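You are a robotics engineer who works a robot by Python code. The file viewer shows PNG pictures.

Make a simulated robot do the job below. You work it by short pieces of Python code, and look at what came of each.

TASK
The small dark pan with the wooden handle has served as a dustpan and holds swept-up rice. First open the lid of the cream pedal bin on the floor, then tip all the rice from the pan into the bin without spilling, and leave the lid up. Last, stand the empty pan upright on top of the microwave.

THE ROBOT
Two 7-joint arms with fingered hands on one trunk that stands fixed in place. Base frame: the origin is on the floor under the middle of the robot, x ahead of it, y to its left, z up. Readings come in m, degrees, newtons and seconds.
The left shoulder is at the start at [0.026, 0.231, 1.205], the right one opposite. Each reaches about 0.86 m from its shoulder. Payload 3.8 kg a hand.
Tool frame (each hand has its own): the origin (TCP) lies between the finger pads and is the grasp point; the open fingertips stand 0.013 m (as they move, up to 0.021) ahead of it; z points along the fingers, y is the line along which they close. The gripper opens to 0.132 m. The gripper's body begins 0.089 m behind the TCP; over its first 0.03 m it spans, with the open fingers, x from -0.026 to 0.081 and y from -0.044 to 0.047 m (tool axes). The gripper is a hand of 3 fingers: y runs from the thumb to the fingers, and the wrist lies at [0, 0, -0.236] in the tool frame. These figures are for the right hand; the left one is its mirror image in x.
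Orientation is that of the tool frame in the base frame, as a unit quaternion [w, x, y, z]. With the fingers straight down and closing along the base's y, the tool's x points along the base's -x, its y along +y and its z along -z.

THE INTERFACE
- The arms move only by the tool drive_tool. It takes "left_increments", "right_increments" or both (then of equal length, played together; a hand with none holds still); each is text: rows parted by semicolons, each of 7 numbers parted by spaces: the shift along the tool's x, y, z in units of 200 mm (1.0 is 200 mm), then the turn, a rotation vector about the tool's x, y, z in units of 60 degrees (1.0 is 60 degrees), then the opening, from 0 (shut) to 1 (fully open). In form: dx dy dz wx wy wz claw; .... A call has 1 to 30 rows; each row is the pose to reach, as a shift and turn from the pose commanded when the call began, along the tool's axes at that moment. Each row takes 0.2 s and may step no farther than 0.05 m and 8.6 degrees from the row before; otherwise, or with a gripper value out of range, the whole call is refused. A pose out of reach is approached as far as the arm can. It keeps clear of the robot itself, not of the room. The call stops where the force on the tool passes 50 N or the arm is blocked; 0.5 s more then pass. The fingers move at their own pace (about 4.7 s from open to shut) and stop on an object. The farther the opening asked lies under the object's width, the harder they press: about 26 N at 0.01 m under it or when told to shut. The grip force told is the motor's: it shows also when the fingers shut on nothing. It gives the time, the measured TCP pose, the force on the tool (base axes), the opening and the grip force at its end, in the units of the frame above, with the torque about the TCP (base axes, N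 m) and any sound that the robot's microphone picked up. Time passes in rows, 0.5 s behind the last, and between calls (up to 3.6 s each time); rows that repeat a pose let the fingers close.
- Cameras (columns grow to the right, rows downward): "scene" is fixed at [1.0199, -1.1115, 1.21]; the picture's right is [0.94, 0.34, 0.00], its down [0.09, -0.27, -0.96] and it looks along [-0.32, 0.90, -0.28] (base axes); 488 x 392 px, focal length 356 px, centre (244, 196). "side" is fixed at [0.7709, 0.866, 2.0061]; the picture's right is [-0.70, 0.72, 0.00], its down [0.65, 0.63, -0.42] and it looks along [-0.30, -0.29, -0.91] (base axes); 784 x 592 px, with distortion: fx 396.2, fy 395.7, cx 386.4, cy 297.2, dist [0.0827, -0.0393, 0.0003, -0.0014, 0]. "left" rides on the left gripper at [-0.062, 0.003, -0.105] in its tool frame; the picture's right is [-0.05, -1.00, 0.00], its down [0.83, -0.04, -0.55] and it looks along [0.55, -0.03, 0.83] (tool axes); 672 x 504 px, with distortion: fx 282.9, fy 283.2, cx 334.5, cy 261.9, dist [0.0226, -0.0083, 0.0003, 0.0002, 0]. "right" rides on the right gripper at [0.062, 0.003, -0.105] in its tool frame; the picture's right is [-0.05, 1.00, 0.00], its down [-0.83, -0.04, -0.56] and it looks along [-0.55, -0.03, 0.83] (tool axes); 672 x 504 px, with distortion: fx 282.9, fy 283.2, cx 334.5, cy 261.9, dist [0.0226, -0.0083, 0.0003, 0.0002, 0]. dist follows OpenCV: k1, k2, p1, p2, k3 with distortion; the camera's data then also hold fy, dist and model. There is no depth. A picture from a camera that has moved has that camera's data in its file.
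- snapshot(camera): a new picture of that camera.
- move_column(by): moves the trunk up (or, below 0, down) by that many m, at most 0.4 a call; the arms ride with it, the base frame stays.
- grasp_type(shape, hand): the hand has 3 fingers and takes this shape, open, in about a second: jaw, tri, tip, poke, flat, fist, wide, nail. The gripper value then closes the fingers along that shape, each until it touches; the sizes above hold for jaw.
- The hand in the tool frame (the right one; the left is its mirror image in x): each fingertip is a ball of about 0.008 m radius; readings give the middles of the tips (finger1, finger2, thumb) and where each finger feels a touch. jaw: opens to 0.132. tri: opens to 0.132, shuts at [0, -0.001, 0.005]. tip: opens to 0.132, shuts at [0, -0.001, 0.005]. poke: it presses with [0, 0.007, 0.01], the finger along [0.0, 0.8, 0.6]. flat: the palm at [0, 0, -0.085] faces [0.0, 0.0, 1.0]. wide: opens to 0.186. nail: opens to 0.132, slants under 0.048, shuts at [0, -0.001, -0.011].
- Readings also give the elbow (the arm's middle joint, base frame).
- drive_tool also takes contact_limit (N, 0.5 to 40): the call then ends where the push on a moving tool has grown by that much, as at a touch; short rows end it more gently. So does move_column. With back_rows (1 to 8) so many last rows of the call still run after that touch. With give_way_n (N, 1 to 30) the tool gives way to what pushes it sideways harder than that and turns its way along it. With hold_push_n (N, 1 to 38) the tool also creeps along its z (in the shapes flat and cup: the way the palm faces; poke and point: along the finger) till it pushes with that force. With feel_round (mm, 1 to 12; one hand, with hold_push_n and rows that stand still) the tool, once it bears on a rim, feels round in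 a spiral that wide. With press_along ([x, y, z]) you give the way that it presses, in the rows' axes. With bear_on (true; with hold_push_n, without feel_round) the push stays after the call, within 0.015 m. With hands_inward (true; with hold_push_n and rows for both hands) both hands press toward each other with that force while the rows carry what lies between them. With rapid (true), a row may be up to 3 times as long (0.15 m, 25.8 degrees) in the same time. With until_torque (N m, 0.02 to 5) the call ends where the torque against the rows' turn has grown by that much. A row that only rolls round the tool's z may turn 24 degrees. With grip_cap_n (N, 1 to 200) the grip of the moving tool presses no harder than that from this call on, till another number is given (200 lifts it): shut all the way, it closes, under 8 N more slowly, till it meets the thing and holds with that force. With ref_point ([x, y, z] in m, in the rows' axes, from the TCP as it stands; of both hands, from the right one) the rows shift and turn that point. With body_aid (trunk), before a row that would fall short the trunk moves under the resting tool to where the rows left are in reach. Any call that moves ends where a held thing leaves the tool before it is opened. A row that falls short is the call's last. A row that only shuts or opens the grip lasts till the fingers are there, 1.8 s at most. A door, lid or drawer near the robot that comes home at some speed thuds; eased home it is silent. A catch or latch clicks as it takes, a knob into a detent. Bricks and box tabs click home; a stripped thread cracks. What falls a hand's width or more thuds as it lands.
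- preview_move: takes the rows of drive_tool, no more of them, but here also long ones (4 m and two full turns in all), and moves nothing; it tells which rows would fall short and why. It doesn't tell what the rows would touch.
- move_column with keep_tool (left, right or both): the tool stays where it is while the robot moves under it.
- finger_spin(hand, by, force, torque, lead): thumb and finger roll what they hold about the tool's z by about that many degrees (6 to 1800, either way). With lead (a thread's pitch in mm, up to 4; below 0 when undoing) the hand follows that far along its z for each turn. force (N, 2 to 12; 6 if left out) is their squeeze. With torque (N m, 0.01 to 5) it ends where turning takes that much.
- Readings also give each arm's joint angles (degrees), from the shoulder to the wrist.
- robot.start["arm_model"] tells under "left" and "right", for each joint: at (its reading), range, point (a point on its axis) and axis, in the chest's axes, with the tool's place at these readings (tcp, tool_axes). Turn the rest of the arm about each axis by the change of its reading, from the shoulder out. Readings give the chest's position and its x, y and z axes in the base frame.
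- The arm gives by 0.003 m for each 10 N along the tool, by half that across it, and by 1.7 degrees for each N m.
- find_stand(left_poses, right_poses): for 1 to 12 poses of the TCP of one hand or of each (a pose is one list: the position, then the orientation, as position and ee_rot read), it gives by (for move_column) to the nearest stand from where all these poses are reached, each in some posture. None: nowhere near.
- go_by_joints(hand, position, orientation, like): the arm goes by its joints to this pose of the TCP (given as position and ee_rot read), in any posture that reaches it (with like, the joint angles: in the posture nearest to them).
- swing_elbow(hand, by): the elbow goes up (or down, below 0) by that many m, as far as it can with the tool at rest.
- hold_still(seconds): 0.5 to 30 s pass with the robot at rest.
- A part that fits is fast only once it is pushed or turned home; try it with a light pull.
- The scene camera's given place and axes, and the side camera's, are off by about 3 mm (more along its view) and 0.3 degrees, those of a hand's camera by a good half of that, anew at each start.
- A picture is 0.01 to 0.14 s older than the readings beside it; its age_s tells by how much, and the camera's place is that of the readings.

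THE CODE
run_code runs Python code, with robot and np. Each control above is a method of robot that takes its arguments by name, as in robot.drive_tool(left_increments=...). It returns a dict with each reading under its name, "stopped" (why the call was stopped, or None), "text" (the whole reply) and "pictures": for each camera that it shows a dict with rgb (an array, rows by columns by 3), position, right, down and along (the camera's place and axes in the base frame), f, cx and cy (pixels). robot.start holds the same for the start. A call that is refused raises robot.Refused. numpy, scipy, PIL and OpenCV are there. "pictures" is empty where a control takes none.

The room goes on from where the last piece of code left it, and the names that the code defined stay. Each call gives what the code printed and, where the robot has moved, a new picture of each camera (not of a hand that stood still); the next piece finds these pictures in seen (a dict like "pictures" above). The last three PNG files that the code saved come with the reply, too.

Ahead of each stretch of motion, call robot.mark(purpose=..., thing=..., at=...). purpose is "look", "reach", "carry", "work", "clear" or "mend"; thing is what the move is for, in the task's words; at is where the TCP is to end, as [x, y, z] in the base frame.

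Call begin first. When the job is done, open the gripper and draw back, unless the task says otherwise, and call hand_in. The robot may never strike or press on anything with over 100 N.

Request:
begin()

```text
The code runs in /workdir/runs/start0.
time_s: 0.0
left_position: [0.2229, 0.2072, 1.3524]
left_ee_rot: [0.0, 0.0, 1.0, 0.001]
left_ft_force: [0.2, 0.2, -0.3]
left_ft_torque: [-0.02, -0.02, -0.01]
left_grip_width: 0.1319
left_finger_force: 0.0
left_shape: jaw
left_fingertips: [[-0.012, 0.074, 0.0049], [0.0121, 0.0734, 0.0048], [0.0002, -0.0751, 0.0043]]
left_joint angles: [169.5, 79.5, -97.6, 103.4, -29.4, 115.2, -22.9]
left_elbow: [0.1101, 0.4392, 1.4353]
right_position: [0.3031, 0.0019, 1.3172]
right_ee_rot: [0.0, 0.0, 1.0, 0.001]
right_ft_force: [-0.5, 0.3, -0.1]
right_ft_torque: [0.02, -0.05, -0.01]
right_grip_width: 0.1317
right_finger_force: 0.0
right_shape: jaw
right_fingertips: [[0.0116, 0.0739, 0.0047], [-0.0119, 0.0744, 0.0048], [0.0008, -0.075, 0.0036]]
right_joint angles: [145.9, 43.7, -74.1, 83.4, 137.1, -107.8, -8.0]
right_elbow: [0.2457, -0.2692, 1.4435]
trunk travel left (down, up): [-0.467, 0.015]
chest position: [-0.0047, 0.0007, 1.1713]
chest axes: [[0.9814, 0.0, -0.1918], [0.0, 1.0, 0.0], [0.1918, 0.0, 0.9814]]
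at 0 s; pictures: scene, right, left, side
```

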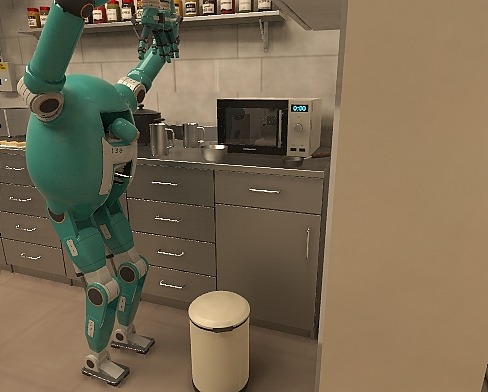

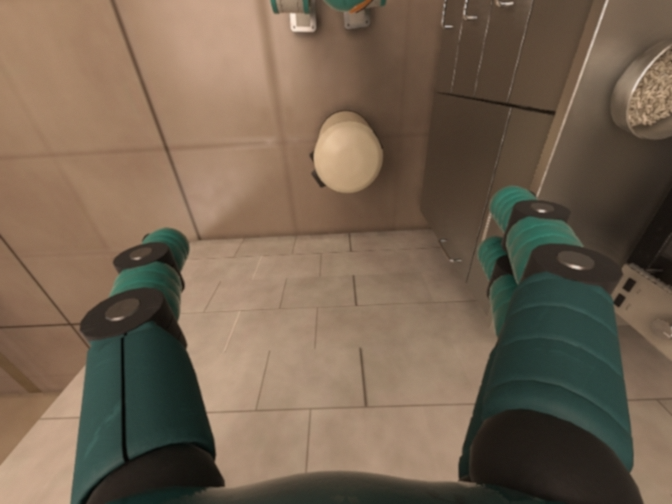

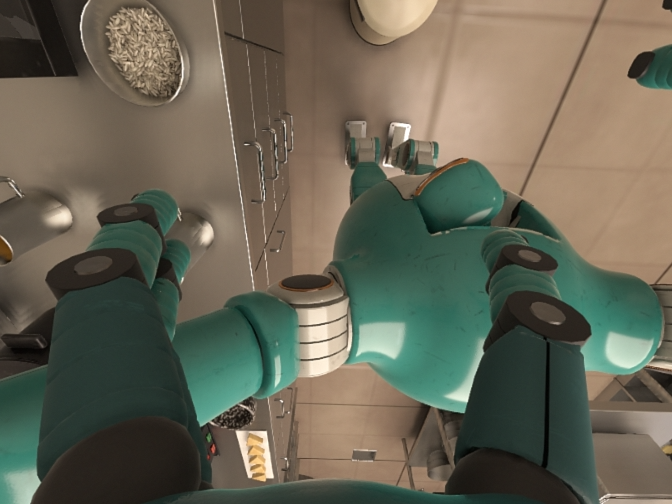

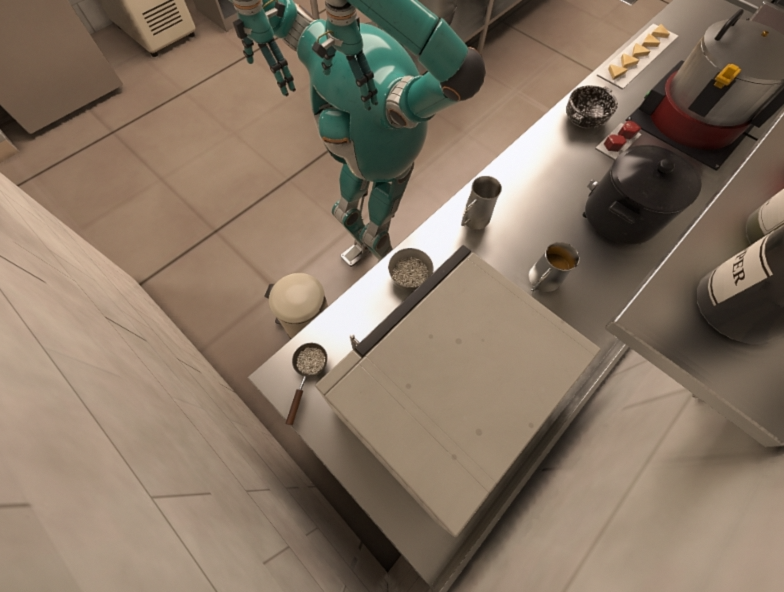

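```python
import cv2, json
from PIL import Image
S=robot.start
print([k for k in S.keys()])
for k,v in S['pictures'].items():
    print(k,{a:(b if a!='rgb' else b.shape) for a,b in v.items()})
print(S['arm_model'])
def crop(pic,x0,y0,x1,y1,s,name):
    im=pic['rgb'][y0:y1,x0:x1]
    im=cv2.resize(im,None,fx=s,fy=s,interpolation=cv2.INTER_CUBIC)
    Image.fromarray(im).save(name)
P0=S['pictures']
crop(P0['scene'],150,260,290,392,7,'a.png')
crop(P0['side'],240,240,400,440,5,'b.png')
crop(P0['right'],280,90,420,220,7,'c.png')
```

```text
['stopped', 'text', 'time_s', 'left_position', 'left_ee_rot', 'left_ft_force', 'left_ft_torque', 'left_grip_width', 'left_finger_force', 'left_shape', 'left_fingertips', 'left_joint angles', 'left_elbow', 'right_position', 'right_ee_rot', 'right_ft_force', 'right_ft_torque', 'right_grip_width', 'right_finger_force', 'right_shape', 'right_fingertips', 'right_joint angles', 'right_elbow', 'trunk travel left (down, up)', 'chest position', 'chest axes', 'pictures', 'arm_model']
scene {'position': array([ 1.0199, -1.1115,  1.21  ]), 'right': array([0.9415, 0.3371, 0.    ]), 'down': array([ 0.0949, -0.2651, -0.9595]), 'along': array([-0.3235,  0.9034, -0.2816]), 'f': 355.8, 'cx': 244.0, 'cy': 196.0, 'age_s': 0.056, 'rgb': (392, 488, 3)}
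right {'position': array([0.243 , 0.0047, 1.4223]), 'right': array([5.340e-02, 9.986e-01, 1.000e-04]), 'down': array([ 0.8313, -0.0444,  0.554 ]), 'along': array([ 0.5533, -0.0294, -0.8325]), 'f': 282.9, 'cx': 334.5, 'cy': 261.9, 'fy': 283.2, 'dist': array([ 0.0226, -0.0083,  0.0003,  0.0002,  0.    ]), 'model': 'radial', 'age_s': 0.027, 'rgb': (504, 672, 3)}
left {'position': array([0.2862, 0.2106, 1.4577]), 'right': array([ 0.0525, -0.9986,  0.0014]), 'down': array([-0.831 , -0.0429,  0.5547]), 'along': array([-0.5538, -0.0302, -0.8321]), 'f': 282.9, 'cx': 334.5, 'cy': 261.9, 'fy': 283.2, 'dist': array([ 0.0226, -0.0083,  0.0003,  0.0002,  0.    ]), 'model': 'radial', 'age_s': 0.041, 'rgb': (504, 672, 3)}
side {'position': array([0.7709, 0.866 , 2.0061]), 'right': array([-0.696 ,  0.7181,  0.    ]), 'down': array([ 0.6519,  0.6318, -0.4193]), 'along': array([-0.3011, -0.2918, -0.9078]), 'f': 396.2, 'cx': 386.4, 'cy': 297.2, 'fy': 395.7, 'dist': array([ 0.0827, -0.0393,  0.0003, -0.0014,  0.    ]), 'model': 'radial', 'age_s': 0.021, 'rgb': (592, 784, 3)}
{'left': {'at': [169.46, 79.52, -97.64, 103.39, -29.37, 115.16, -22.87], 'range': [[-66.0, 170.0], [-23.0, 147.0], [-147.0, 147.0], [2.0, 144.0], [-164.0, 164.0], [-115.0, 115.0], [-172.0, 172.0]], 'point': [[0.02, 0.1739, 0.0], [0.0237, 0.231, 0.0386], [0.032, 0.2997, 0.1061], [0.0597, 0.4399, 0.2833], [0.0893, 0.3763, 0.3542], [0.1427, 0.2076, 0.4524], [0.1533, 0.2076, 0.3985]], 'axis': [[0.0, -0.9553, -0.2955], [-0.9831, -0.0541, 0.1748], [-0.0849, -0.7112, -0.6979], [0.9528, 0.1468, -0.2656], [-0.2637, 0.8335, -0.4855], [0.904, 0.3892, 0.1771], [-0.1925, 0.0005, 0.9813]], 'slides': [False, False, False, False, False, False, False], 'tcp': [0.1882, 0.2075, 0.2205], 'tool_axes': [[-0.9813, -0.0006, -0.1925], [-0.0004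, 1.0, -0.0006], [0.1925, -0.0005, -0.9813]]}, 'right': {'at': [145.89, 43.68, -74.11, 83.37, 137.09, -107.81, -7.98], 'range': [[-66.0, 170.0], [-23.0, 147.0], [-147.0, 147.0], [2.0, 144.0], [-164.0, 164.0], [-115.0, 115.0], [-172.0, 172.0]], 'point': [[0.02, -0.1739, 0.0], [0.0314, -0.2319, 0.0356], [0.08, -0.2519, 0.1168], [0.1937, -0.2699, 0.3132], [0.2152, -0.1896, 0.3682], [0.2297, 0.0011, 0.4344], [0.2403, 0.0012, 0.3804]], 'axis': [[0.0, -0.9553, 0.2955], [0.828, -0.1657, -0.5357], [0.5019, -0.2072, 0.8398], [-0.8648, -0.1046, 0.4911], [0.0717, 0.9423, 0.327], [0.9718, -0.1399, 0.19], [0.1921, 0.0014, -0.9814]], 'slides': [False, False, False, False, False, False, False], 'tcp': [0.2751, 0.0014, 0.2025], 'tool_axes': [[-0.9814, 0.001, -0.1921], [0.0007, 1.0, 0.0016], [0.1921, 0.0014, -0.9814]]}}
at 0 s; pictures: a.png, b.png, c.png
```

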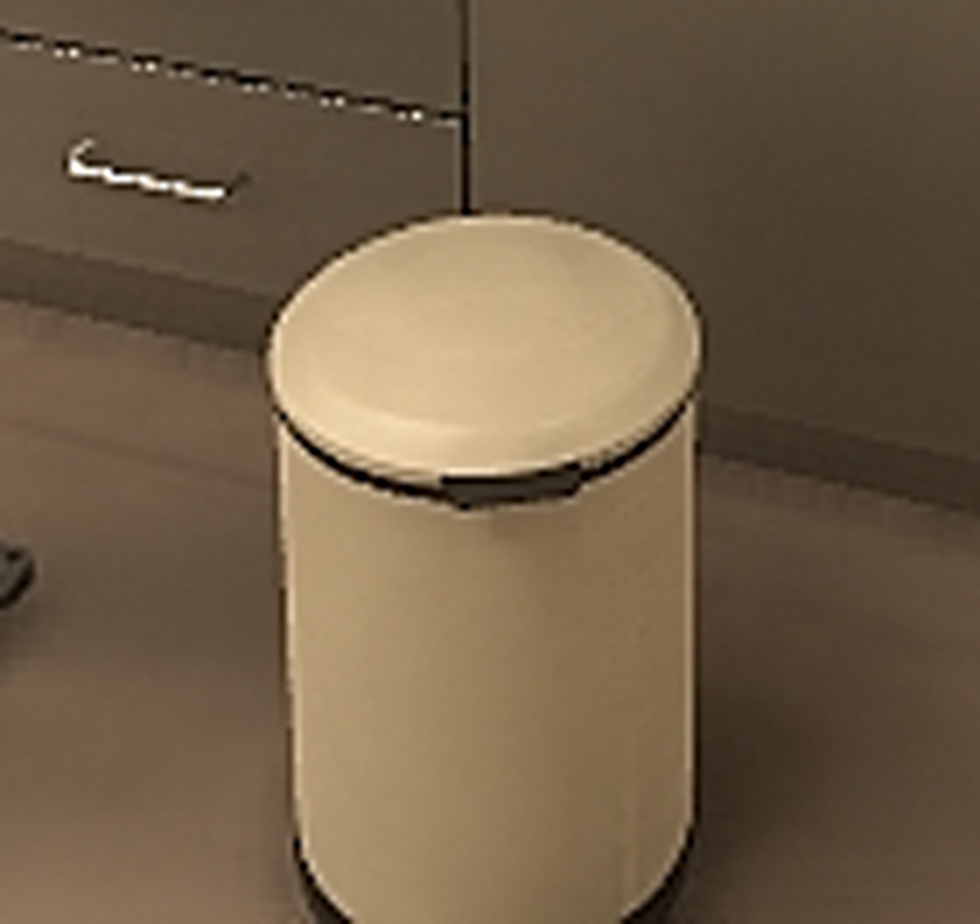

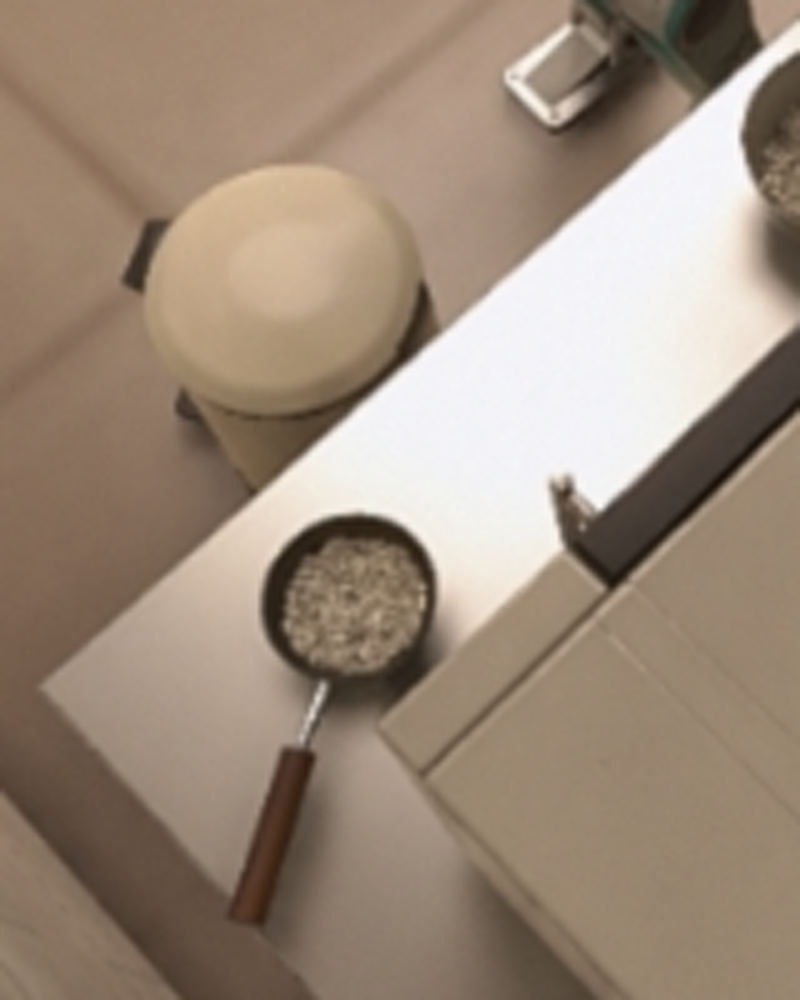

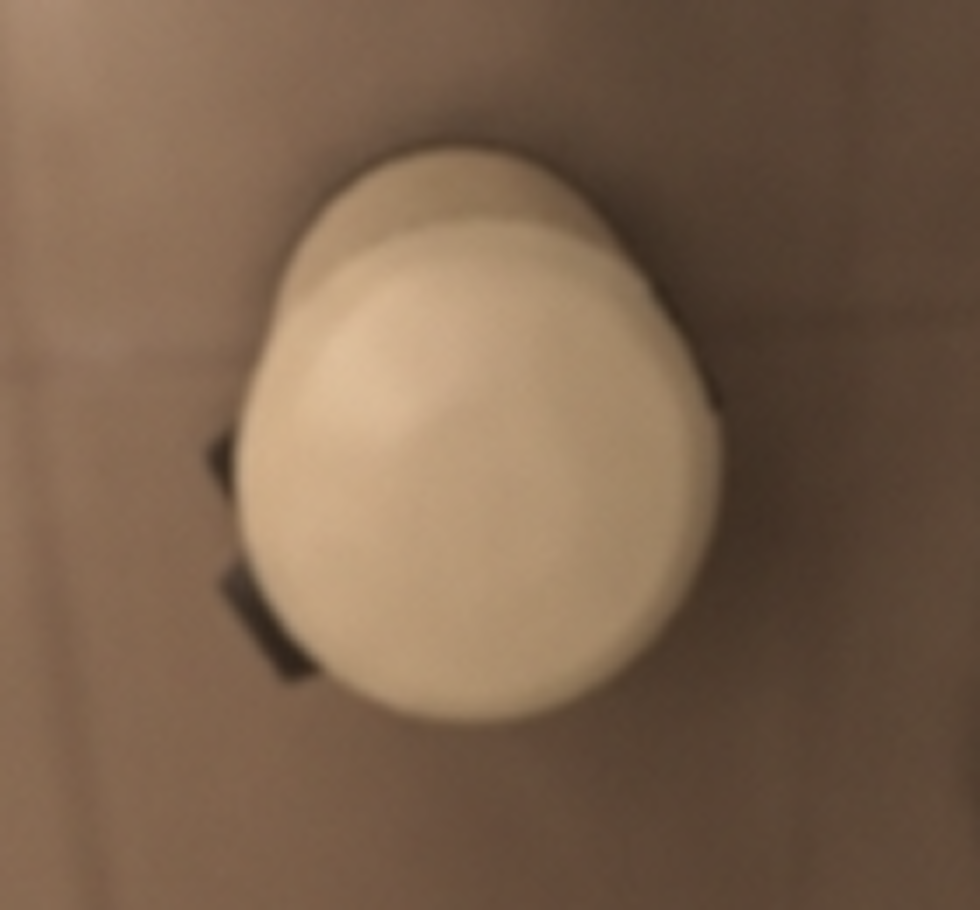

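```python
from scipy.spatial.transform import Rotation as Rot
def ray(pic,u,v):
    K=np.array([[pic['f'],0,pic['cx']],[0,pic.get('fy',pic['f']),pic['cy']],[0,0,1.]])
    d=np.array(pic.get('dist',np.zeros(5)),float)
    p=cv2.undistortPoints(np.array([[[u,v]]],float),K,d)[0,0]
    r=p[0]*np.array(pic['right'])+p[1]*np.array(pic['down'])+np.array(pic['along'])
    return np.array(pic['position']),r/np.linalg.norm(r)
def proj(pic,X):
    X=np.atleast_2d(np.array(X,float))
    K=np.array([[pic['f'],0,pic['cx']],[0,pic.get('fy',pic['f']),pic['cy']],[0,0,1.]])
    d=np.array(pic.get('dist',np.zeros(5)),float)
    R=np.array([pic['right'],pic['down'],pic['along']])
    Xc=(X-np.array(pic['position']))@R.T
    return cv2.projectPoints(Xc,np.zeros(3),np.zeros(3),K,d)[0][:,0]
def atz(pic,u,v,z):
    o,r=ray(pic,u,v); return o+r*(z-o[2])/r[2]
def tri(*obs):
    A=np.zeros((3,3));b=np.zeros(3);rs=[]
    for pic,u,v in obs:
        o,r=ray(pic,u,v);M=np.eye(3)-np.outer(r,r);A+=M;b+=M@o;rs.append((o,M))
    X=np.linalg.solve(A,b)
    return X.round(4),[round(float(np.linalg.norm(M@(X-o))),4) for o,M in rs]
def c2p(x0,y0,s,u,v): return x0+(u+.5)/s-.5,y0+(v+.5)/s-.5
np.set_printoptions(precision=4,suppress=True)
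sc,sd,rc,lc=P0['scene'],P0['side'],P0['right'],P0['left']
print('tab c1',tri((sc,*c2p(150,260,7,460,508)),(sd,*c2p(240,240,5,147,219)),(rc,*c2p(280,90,7,221,585))))
print('tab c2',tri((sc,*c2p(150,260,7,580,493)),(sd,*c2p(240,240,5,122,280)),(rc,*c2p(280,90,7,288,684))))
print('lid c',tri((sc,*c2p(150,260,7,485,345)),(sd,*c2p(240,240,5,284,288)),(rc,*c2p(280,90,7,479,470))))
print('pedal',tri((sd,*c2p(240,240,5,176,412)),(rc,*c2p(280,90,7,230,500))))
crop(sc,190,85,345,185,7,'a.png')
crop(sd,230,220,660,592,2.4,'b.png')
crop(sc,0,0,488,392,2.2,'c.png')
```

```text
tab c1 (array([ 0.5483, -0.0994,  0.3625]), [0.0027, 0.0034, 0.0013])
tab c2 (array([ 0.6033, -0.0674,  0.3626]), [0.0028, 0.0033, 0.0007])
lid c (array([0.5018, 0.0408, 0.3585]), [0.0042, 0.008, 0.0046])
pedal (array([ 0.6175, -0.1332, -0.0666]), [0.0093, 0.0093])
at 0 s; pictures: a.png, b.png, c.png
```

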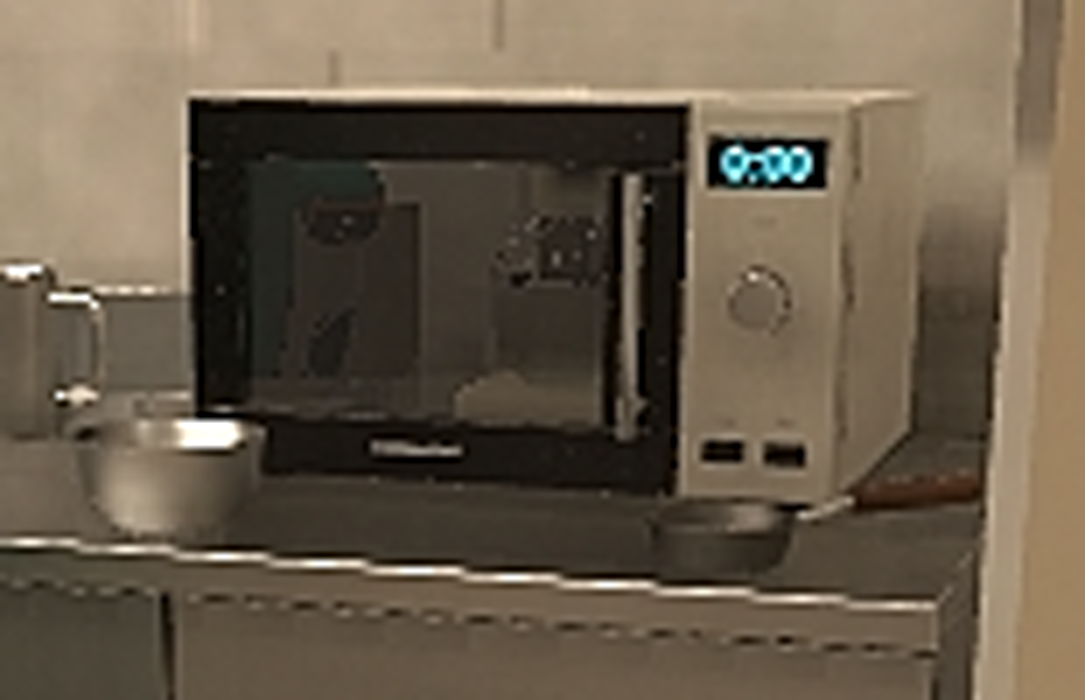

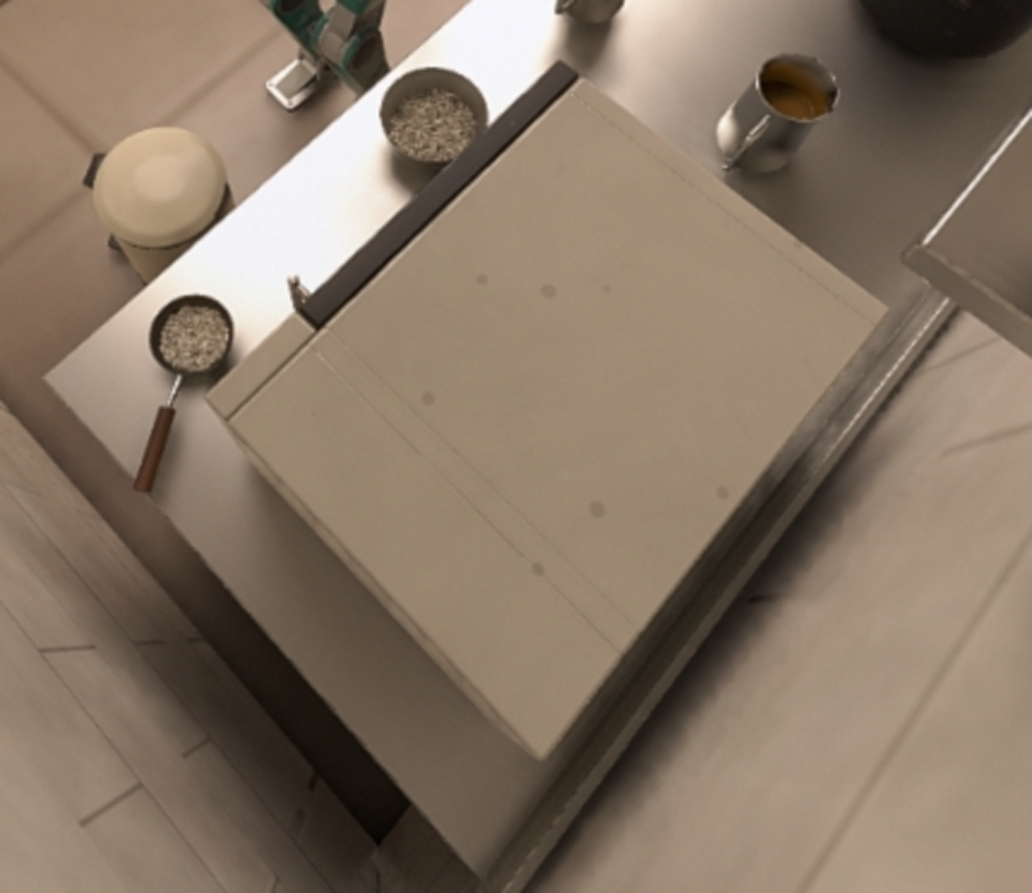

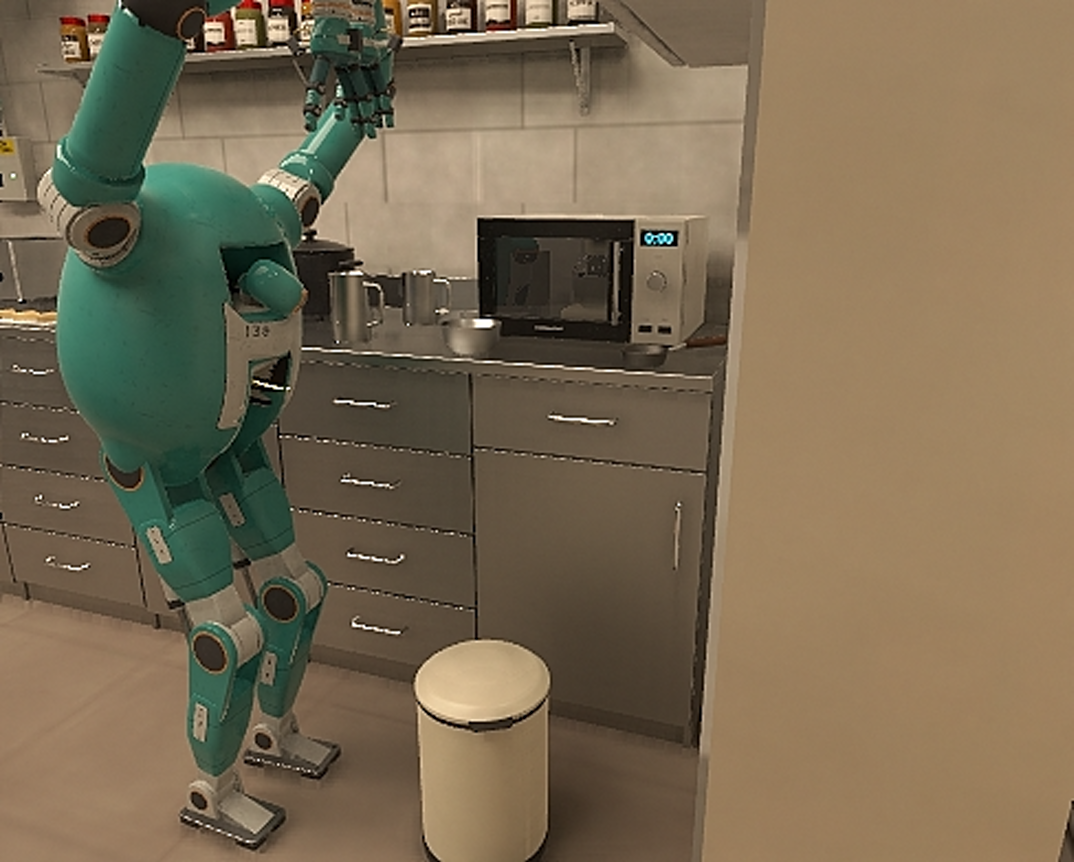

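```python
A=lambda u,v:c2p(190,85,7,u,v)
B=lambda u,v:c2p(230,220,2.4,u,v)
B5=lambda u,v:c2p(240,240,5,u,v)
print('mw top front left',tri((sc,*A(188,98)),(sd,*B(561,59))))
print('mw top front right',tri((sc,*A(842,102)),(sd,*B(205,396))))
print('mw top back right',tri((sc,*A(922,93)),(sd,*B(541,760))))
print('counter corner',tri((sc,*A(937,605)),(sd,*B(44,378))))
print('handle start',tri((sc,*A(855,498)),(sd,*B5(299,750))))
print('pan rim c',tri((sc,*A(722,512)),(sd,*B5(349,597))))
print('neck root',tri((sc,*A(797,518)),(sd,*B5(324,681))))
print('bowl rim c',tri((sc,*A(170,430)),(sd,*B(433,115))))
for z in (0.88,0.9,0.92,0.94,0.96):
    print(z,'hend',atz(sd,*B5(246,920),z),'rimL',atz(sd,*B5(262,600),z),'rimR',atz(sd,*B5(437,592),z))
print('wall base',atz(rc,196,240,0),atz(rc,430,229,0),atz(sd,140,285,0),atz(sd,388,570,0))
print('counter edge',atz(sd,250,376,0.9),atz(sd,560,103,0.9))
```

```text
mw top front left (array([0.2512, 0.6308, 1.1716]), [0.0068, 0.0068])
mw top front right (array([0.7346, 0.6307, 1.1751]), [0.0084, 0.0084])
mw top back right (array([0.7362, 1.0102, 1.1757]), [0.0096, 0.0096])
counter corner (array([0.8434, 0.3987, 0.8859]), [0.0052, 0.0052])
handle start (array([0.7677, 0.5402, 0.9236]), [0.0045, 0.0045])
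pan rim c (array([0.691 , 0.4923, 0.9169]), [0.0068, 0.0068])
neck root (array([0.7338, 0.5175, 0.9118]), [0.0045, 0.0045])
bowl rim c (array([0.2895, 0.5045, 0.9466]), [0.0079, 0.0079])
0.88 hend [0.8505 0.5768 0.88  ] rimL [0.731  0.4464 0.88  ] rimR [0.6579 0.5158 0.88  ]
0.9 hend [0.8491 0.582  0.9   ] rimL [0.7317 0.4539 0.9   ] rimR [0.6599 0.522  0.9   ]
0.92 hend [0.8477 0.5871 0.92  ] rimL [0.7324 0.4613 0.92  ] rimR [0.662  0.5282 0.92  ]
0.94 hend [0.8463 0.5922 0.94  ] rimL [0.7332 0.4688 0.94  ] rimR [0.664  0.5344 0.94  ]
0.96 hend [0.8449 0.5974 0.96  ] rimL [0.7339 0.4762 0.96  ] rimR [0.666  0.5406 0.96  ]
wall base [ 0.9958 -0.8283  0.    ] [0.9964 0.4994 0.    ] [ 0.9961 -0.8046  0.    ] [0.994  1.0929 0.    ]
counter edge [0.8418 0.4063 0.9   ] [-0.6535  0.4171  0.9   ]
at 0 s; pictures: none, as the robot has not moved
```

```python
def quat(R):
    q=Rot.from_matrix(R).as_quat(); return [float(q[3]),float(q[0]),float(q[1]),float(q[2])]
def mat(q): return Rot.from_quat([q[1],q[2],q[3],q[0]]).as_matrix()
def frame(z,y):
    z=np.array(z,float);z/=np.linalg.norm(z);y=np.array(y,float);y-=z*(y@z);y/=np.linalg.norm(y)
    return np.column_stack([np.cross(y,z),y,z])
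def pose(p,R): return [float(a) for a in p]+quat(R)
ha=np.radians(32);h=np.array([np.cos(ha),np.sin(ha),0]);n=np.array([-h[1],h[0],0]);up=np.array([0,0,1.])
g=np.array([0.79,0.555,0.93])
import time
for tilt in (0,20,35,50,60,70):
    t=np.radians(tilt)
    z=-up*np.cos(t)+h*np.sin(t)
    for s in (1,-1):
        t0=time.time()
        r=robot.find_stand(left_poses=[pose(g,frame(z,s*n))])
        print(tilt,s,r['text'],round(time.time()-t0,1))
print(r.keys())
print(atz(rc,*c2p(280,90,7,207,455),0.025),atz(sd,*B5(176,412),0.025))
```

```text
0 1 by: None 0.2
0 -1 by: None 0.2
20 1 by: None 0.1
20 -1 by: None 0.2
35 1 by: None 0.2
35 -1 by: None 0.2
50 1 by: -0.2 0.2
50 -1 by: -0.2 0.2
60 1 by: -0.2 0.2
60 -1 by: -0.2 0.2
70 1 by: -0.3 0.2
70 -1 by: -0.3 0.2
dict_keys(['stopped', 'text', 'by', 'pictures'])
[ 0.5573 -0.132   0.025 ] [ 0.6309 -0.0955  0.025 ]
at 0 s; pictures: scene, side
```

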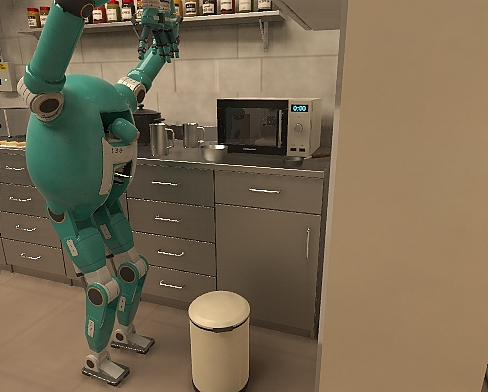

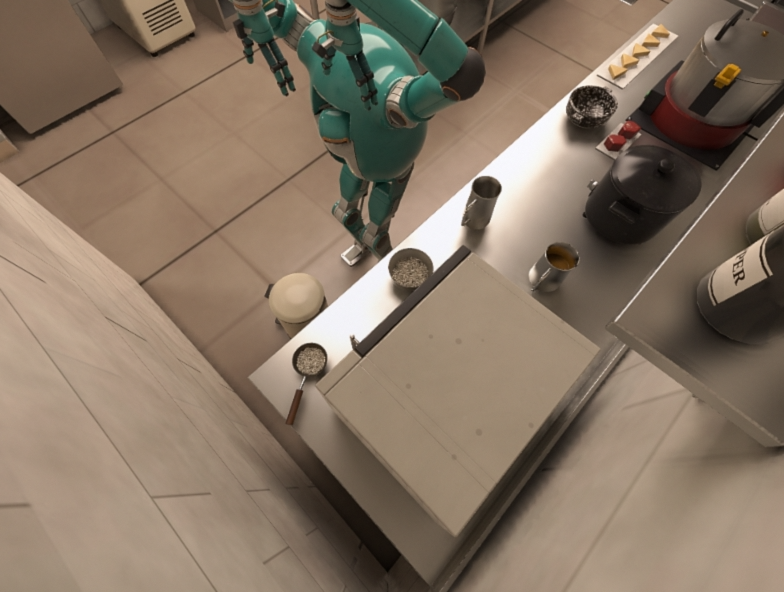

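```python
def fs(w,d):
    R=frame(d,[0,1,0]); return robot.find_stand(left_poses=[pose(w+0.236*d,R)])['by']
res={}
c0=np.array([0.1,0.231,0.95])
for ang in (10,-10,-30,-50,-70):
    d=np.array([np.cos(np.radians(ang)),0,np.sin(np.radians(ang))])
    out=[]
    for r in np.arange(0.40,0.95,0.015):
        b=fs(c0+r*d,d); out.append((round(float(r),3),b))
        if b is None and r>0.6: break
    res[ang]=out
    print(ang,[(o[0],o[1]) for o,o2 in zip(out,out[1:]) if o[1]!=o2[1]])
```

```text
10 [(0.4, 0.0), (0.49, -0.1), (0.595, -0.2)]
-10 [(0.43, -0.1), (0.49, -0.2), (0.535, -0.3), (0.655, -0.4)]
-30 [(0.4, -0.1), (0.475, -0.2), (0.55, -0.3), (0.715, -0.4)]
-50 [(0.46, -0.2), (0.565, -0.3), (0.76, -0.4)]
-70 [(0.46, -0.2), (0.565, -0.3), (0.775, -0.4)]
at 0 s; pictures: scene, side
```

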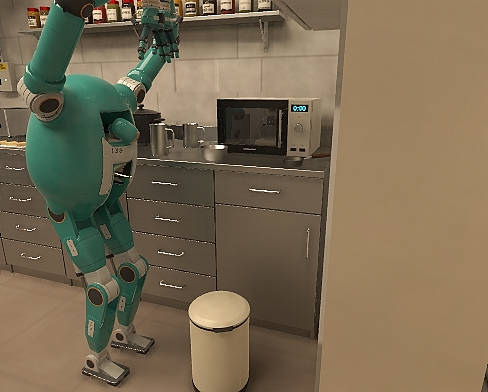

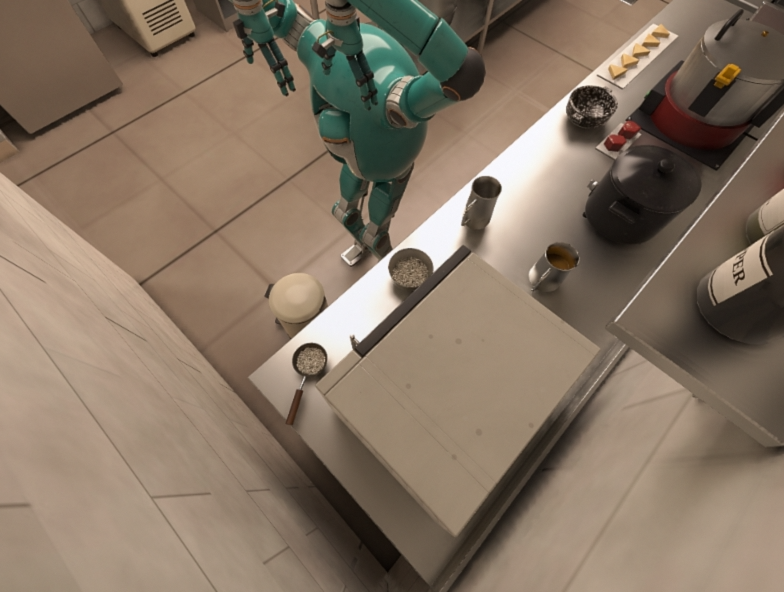

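```python
from scipy.optimize import least_squares
AM=S['arm_model']
def fk(hand,q,cp,cR):
    m=AM[hand];R=np.eye(3);t=np.zeros(3);pts=[]
    for i in range(7):
        p=np.array(m['point'][i]);a=np.array(m['axis'][i]);a=a/np.linalg.norm(a)
        pts.append(R@p+t)
        Ri=Rot.from_rotvec(a*np.radians(q[i]-m['at'][i])).as_matrix()
        t=R@(p-Ri@p)+t;R=R@Ri
    tcp=R@np.array(m['tcp'])+t;Rt=R@np.array(m['tool_axes']).T
    return cp+cR@tcp,cR@Rt,cp+np.array(pts)@cR.T
def chest(r): return np.array(r['chest position']),np.array(r['chest axes']).T
def ik(hand,p,R,q0,cp,cR,w=0.002,elb=None):
    rg=np.array(AM[hand]['range']);q0=np.clip(q0,rg[:,0]+.01,rg[:,1]-.01)
    def f(q):
        a,b,pts=fk(hand,q,cp,cR)
        e=[(a-p)*10,Rot.from_matrix(b@R.T).as_rotvec()*3,w*np.radians(q-q0)*10]
        if elb is not None: e.append(0.3*(pts[3]-elb))
        return np.concatenate(e)
    s=least_squares(f,q0,bounds=(rg[:,0],rg[:,1]),x_scale=30)
    a,b,pts=fk(hand,s.x,cp,cR)
    return s.x,np.linalg.norm(a-p),np.degrees(Rot.from_matrix(b@R.T).magnitude()),pts
cp,cR=chest(S)
for hd in('left','right'):
    a,b,pts=fk(hd,S[hd+'_joint angles'],cp,cR);print(a,S[hd+'_position'],pts[[1,3,5]])
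print('shelf corner',tri((sc,284,15),(sd,607,325)))
# robot fingertips as seen by the fixed cameras
def draw(pic,pts,box,s,name,lines=()):
    x0,y0,x1,y1=box
    im=cv2.resize(pic['rgb'][y0:y1,x0:x1],None,fx=s,fy=s,interpolation=cv2.INTER_CUBIC).copy()
    T=lambda uv:((uv-[x0,y0]+.5)*s-.5)
    if len(pts):
        for uv in T(proj(pic,pts)): cv2.circle(im,tuple(int(round(a)) for a in uv),3,(255,0,0),-1)
    for L in lines:
        cv2.polylines(im,[T(proj(pic,L)).round().astype(np.int32)],False,(255,0,0),1,cv2.LINE_AA)
    Image.fromarray(im).save(name)
def tips(r,hd): return np.array(r[hd+'_position'])+np.array(r[hd+'_fingertips'])@mat(r[hd+'_ee_rot']).T
tp=np.vstack([tips(S,'left'),tips(S,'right')])
draw(sd,tp,(225,0,400,125),6,'a.png')
draw(sc,tp,(120,0,200,75),11,'b.png')
def circ(c,r,n=60):
    t=np.linspace(0,2*np.pi,n);return np.array(c)+r*np.column_stack([np.cos(t),np.sin(t),0*t])
# lid outline fit
obs=[(rc,c2p(280,90,7,*p)) for p in [(236,470),(722,460),(480,722),(480,218),(310,660),(655,635),(310,295),(650,290)]]
obs+=[(sd,B5(*p)) for p in [(143,300),(424,280),(295,163),(270,414),(185,205),(385,365),(180,378),(390,205)]]
obs+=[(sc,c2p(150,260,7,*p)) for p in [(268,355),(702,345)]]
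for z in(0.36,0.37,0.38):
  for nm,cam in(('rc',rc),('sd',sd)):
    Q=np.array([atz(p,*uv,z)[:2] for p,uv in obs if p is cam])
    s=least_squares(lambda x:np.linalg.norm(Q-x[:2],axis=1)-x[2],[.5,0,.1]);print(z,nm,s.x,s.fun.round(3))
```

```text
[0.2221 0.2082 1.3518] [0.2229, 0.2072, 1.3524] [[0.0259 0.2317 1.2046]
 [0.1081 0.4405 1.438 ]
 [0.2216 0.2081 1.5881]]
[0.304  0.0021 1.3173] [0.3031, 0.0019, 1.3172] [[ 0.0329 -0.2312  1.2002]
 [ 0.2454 -0.2693  1.4416]
 [ 0.3039  0.0017  1.5536]]
shelf corner (array([0.5085, 0.9292, 1.6062]), [0.0081, 0.0081])
0.36 rc [0.5058 0.0388 0.1251] [-0.     0.001 -0.     0.     0.001 -0.001 -0.    -0.   ]
0.36 sd [0.5083 0.0396 0.1255] [-0.     0.002  0.     0.001  0.002  0.001 -0.002 -0.003]
0.37 rc [0.5034 0.0385 0.1239] [-0.     0.001 -0.     0.     0.001 -0.001 -0.    -0.   ]
0.37 sd [0.5099 0.0446 0.1247] [-0.     0.002  0.     0.001  0.002  0.001 -0.002 -0.003]
0.38 rc [0.5009 0.0382 0.1228] [-0.     0.001 -0.     0.     0.001 -0.001 -0.    -0.   ]
0.38 sd [0.5115 0.0496 0.124 ] [-0.     0.002  0.     0.001  0.002  0.001 -0.002 -0.003]
at 0 s; pictures: a.png, b.png
```

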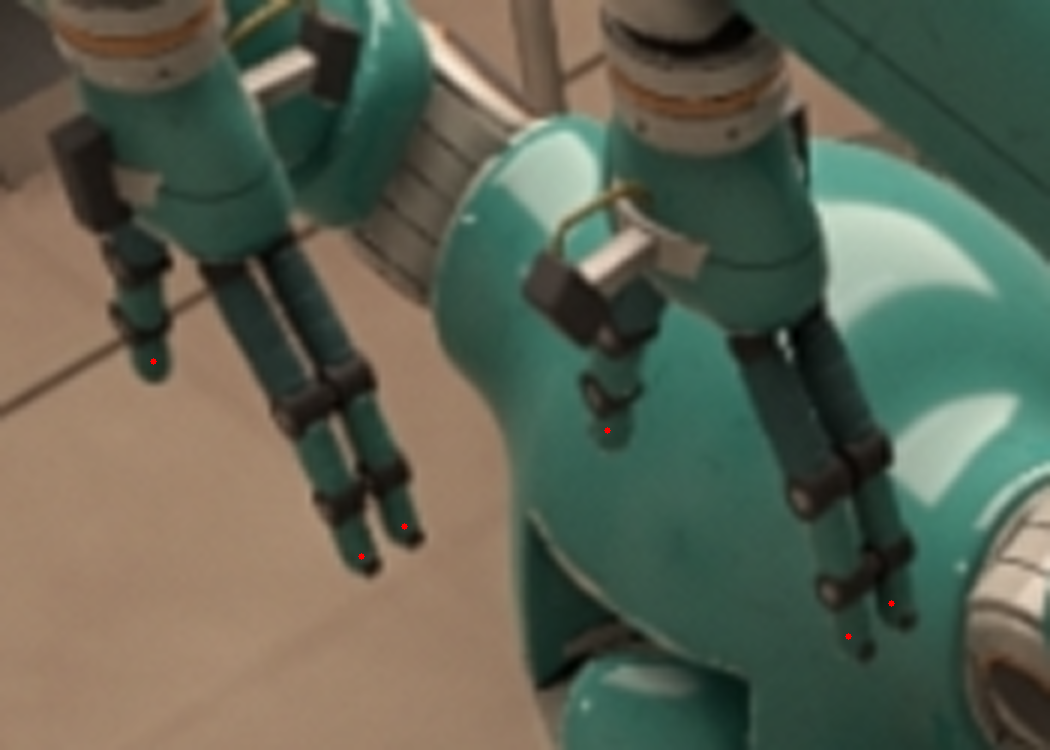

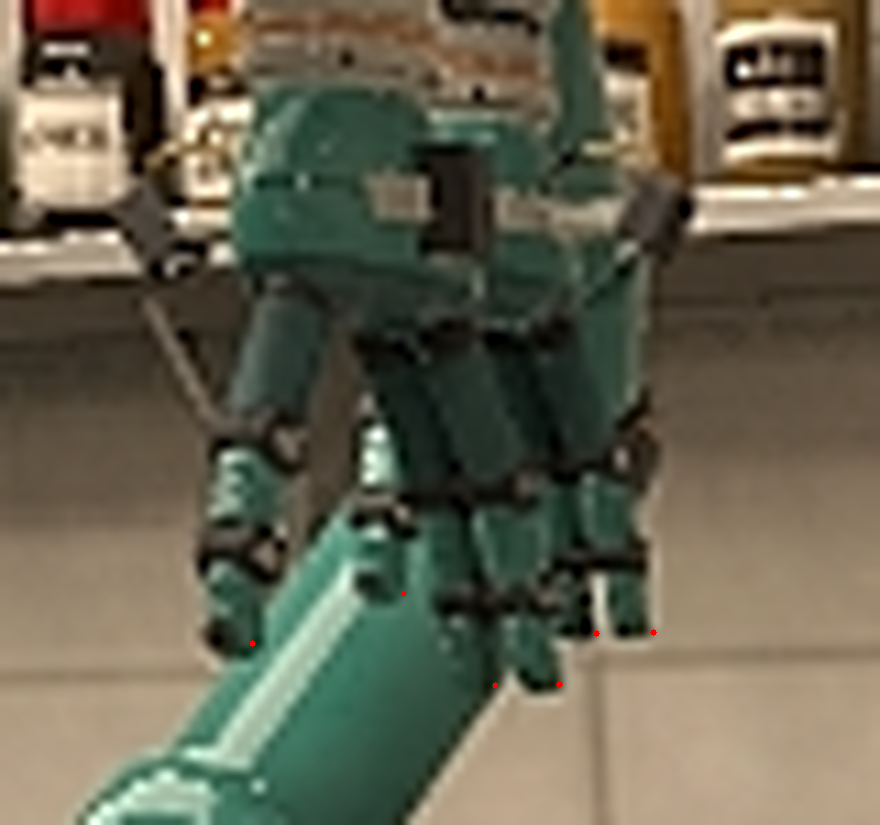

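```python
def fixsc(p):
    p=dict(p);p['cx']=244-2.1;p['cy']=196-1.4;return p
sc=fixsc(P0['scene'])
print('mw top front left',tri((sc,*A(188,98)),(sd,*B(561,59))))
print('mw top front right',tri((sc,*A(842,102)),(sd,*B(205,396))))
print('mw top back right',tri((sc,*A(922,93)),(sd,*B(541,760))))
print('counter corner',tri((sc,*A(937,605)),(sd,*B(44,378))))
print('handle start',tri((sc,*A(855,498)),(sd,*B5(299,750))))
print('pan rim c',tri((sc,*A(722,512)),(sd,*B5(349,597))))
print('neck root',tri((sc,*A(797,518)),(sd,*B5(324,681))))
print('bowl rim c',tri((sc,*A(170,430)),(sd,*B(433,115))))
print('tab c1',tri((sc,*c2p(150,260,7,460,504)),(sd,*c2p(240,240,5,147,219)),(rc,*c2p(280,90,7,221,585))))
print('tab c2',tri((sc,*c2p(150,260,7,580,490)),(sd,*c2p(240,240,5,122,280)),(rc,*c2p(280,90,7,288,684))))
for z in (0.36,):
    print(atz(sd,*B5(147,219),z),atz(sd,*B5(122,280),z),atz(rc,*c2p(280,90,7,221,585),z),atz(rc,*c2p(280,90,7,288,684),z))
C=np.array([0.507,0.039,0.36])
draw(sc,[[0.5483,-0.0994,0.3625],[0.6033,-0.0674,0.3626]],(170,275,270,392),9,'a.png',[circ(C,.125),circ([.507,.039,0],.125)])
crop(sc,270,140,340,180,15,'b.png')
```

```text
mw top front left (array([0.2562, 0.6329, 1.1682]), [0.0005, 0.0005])
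mw top front right (array([0.7396, 0.63  , 1.1692]), [0.0032, 0.0032])
mw top back right (array([0.742 , 1.0124, 1.1681]), [0.0035, 0.0035])
counter corner (array([0.8482, 0.397 , 0.8807]), [0.0007, 0.0007])
handle start (array([0.7728, 0.5393, 0.9178]), [0.0006, 0.0006])
pan rim c (array([0.6958, 0.4917, 0.9116]), [0.0015, 0.0015])
neck root (array([0.7387, 0.5167, 0.9063]), [0.0007, 0.0007])
bowl rim c (array([0.2941, 0.506 , 0.9426]), [0.0018, 0.0018])
tab c1 (array([ 0.551 , -0.0991,  0.36  ]), [0.0024, 0.0017, 0.0028])
tab c2 (array([ 0.6062, -0.0673,  0.3597]), [0.0024, 0.0011, 0.0025])
[ 0.5514 -0.101   0.36  ] [ 0.6064 -0.0683  0.36  ] [ 0.5481 -0.0986  0.36  ] [ 0.6035 -0.0673  0.36  ]
at 0 s; pictures: a.png, b.png
```

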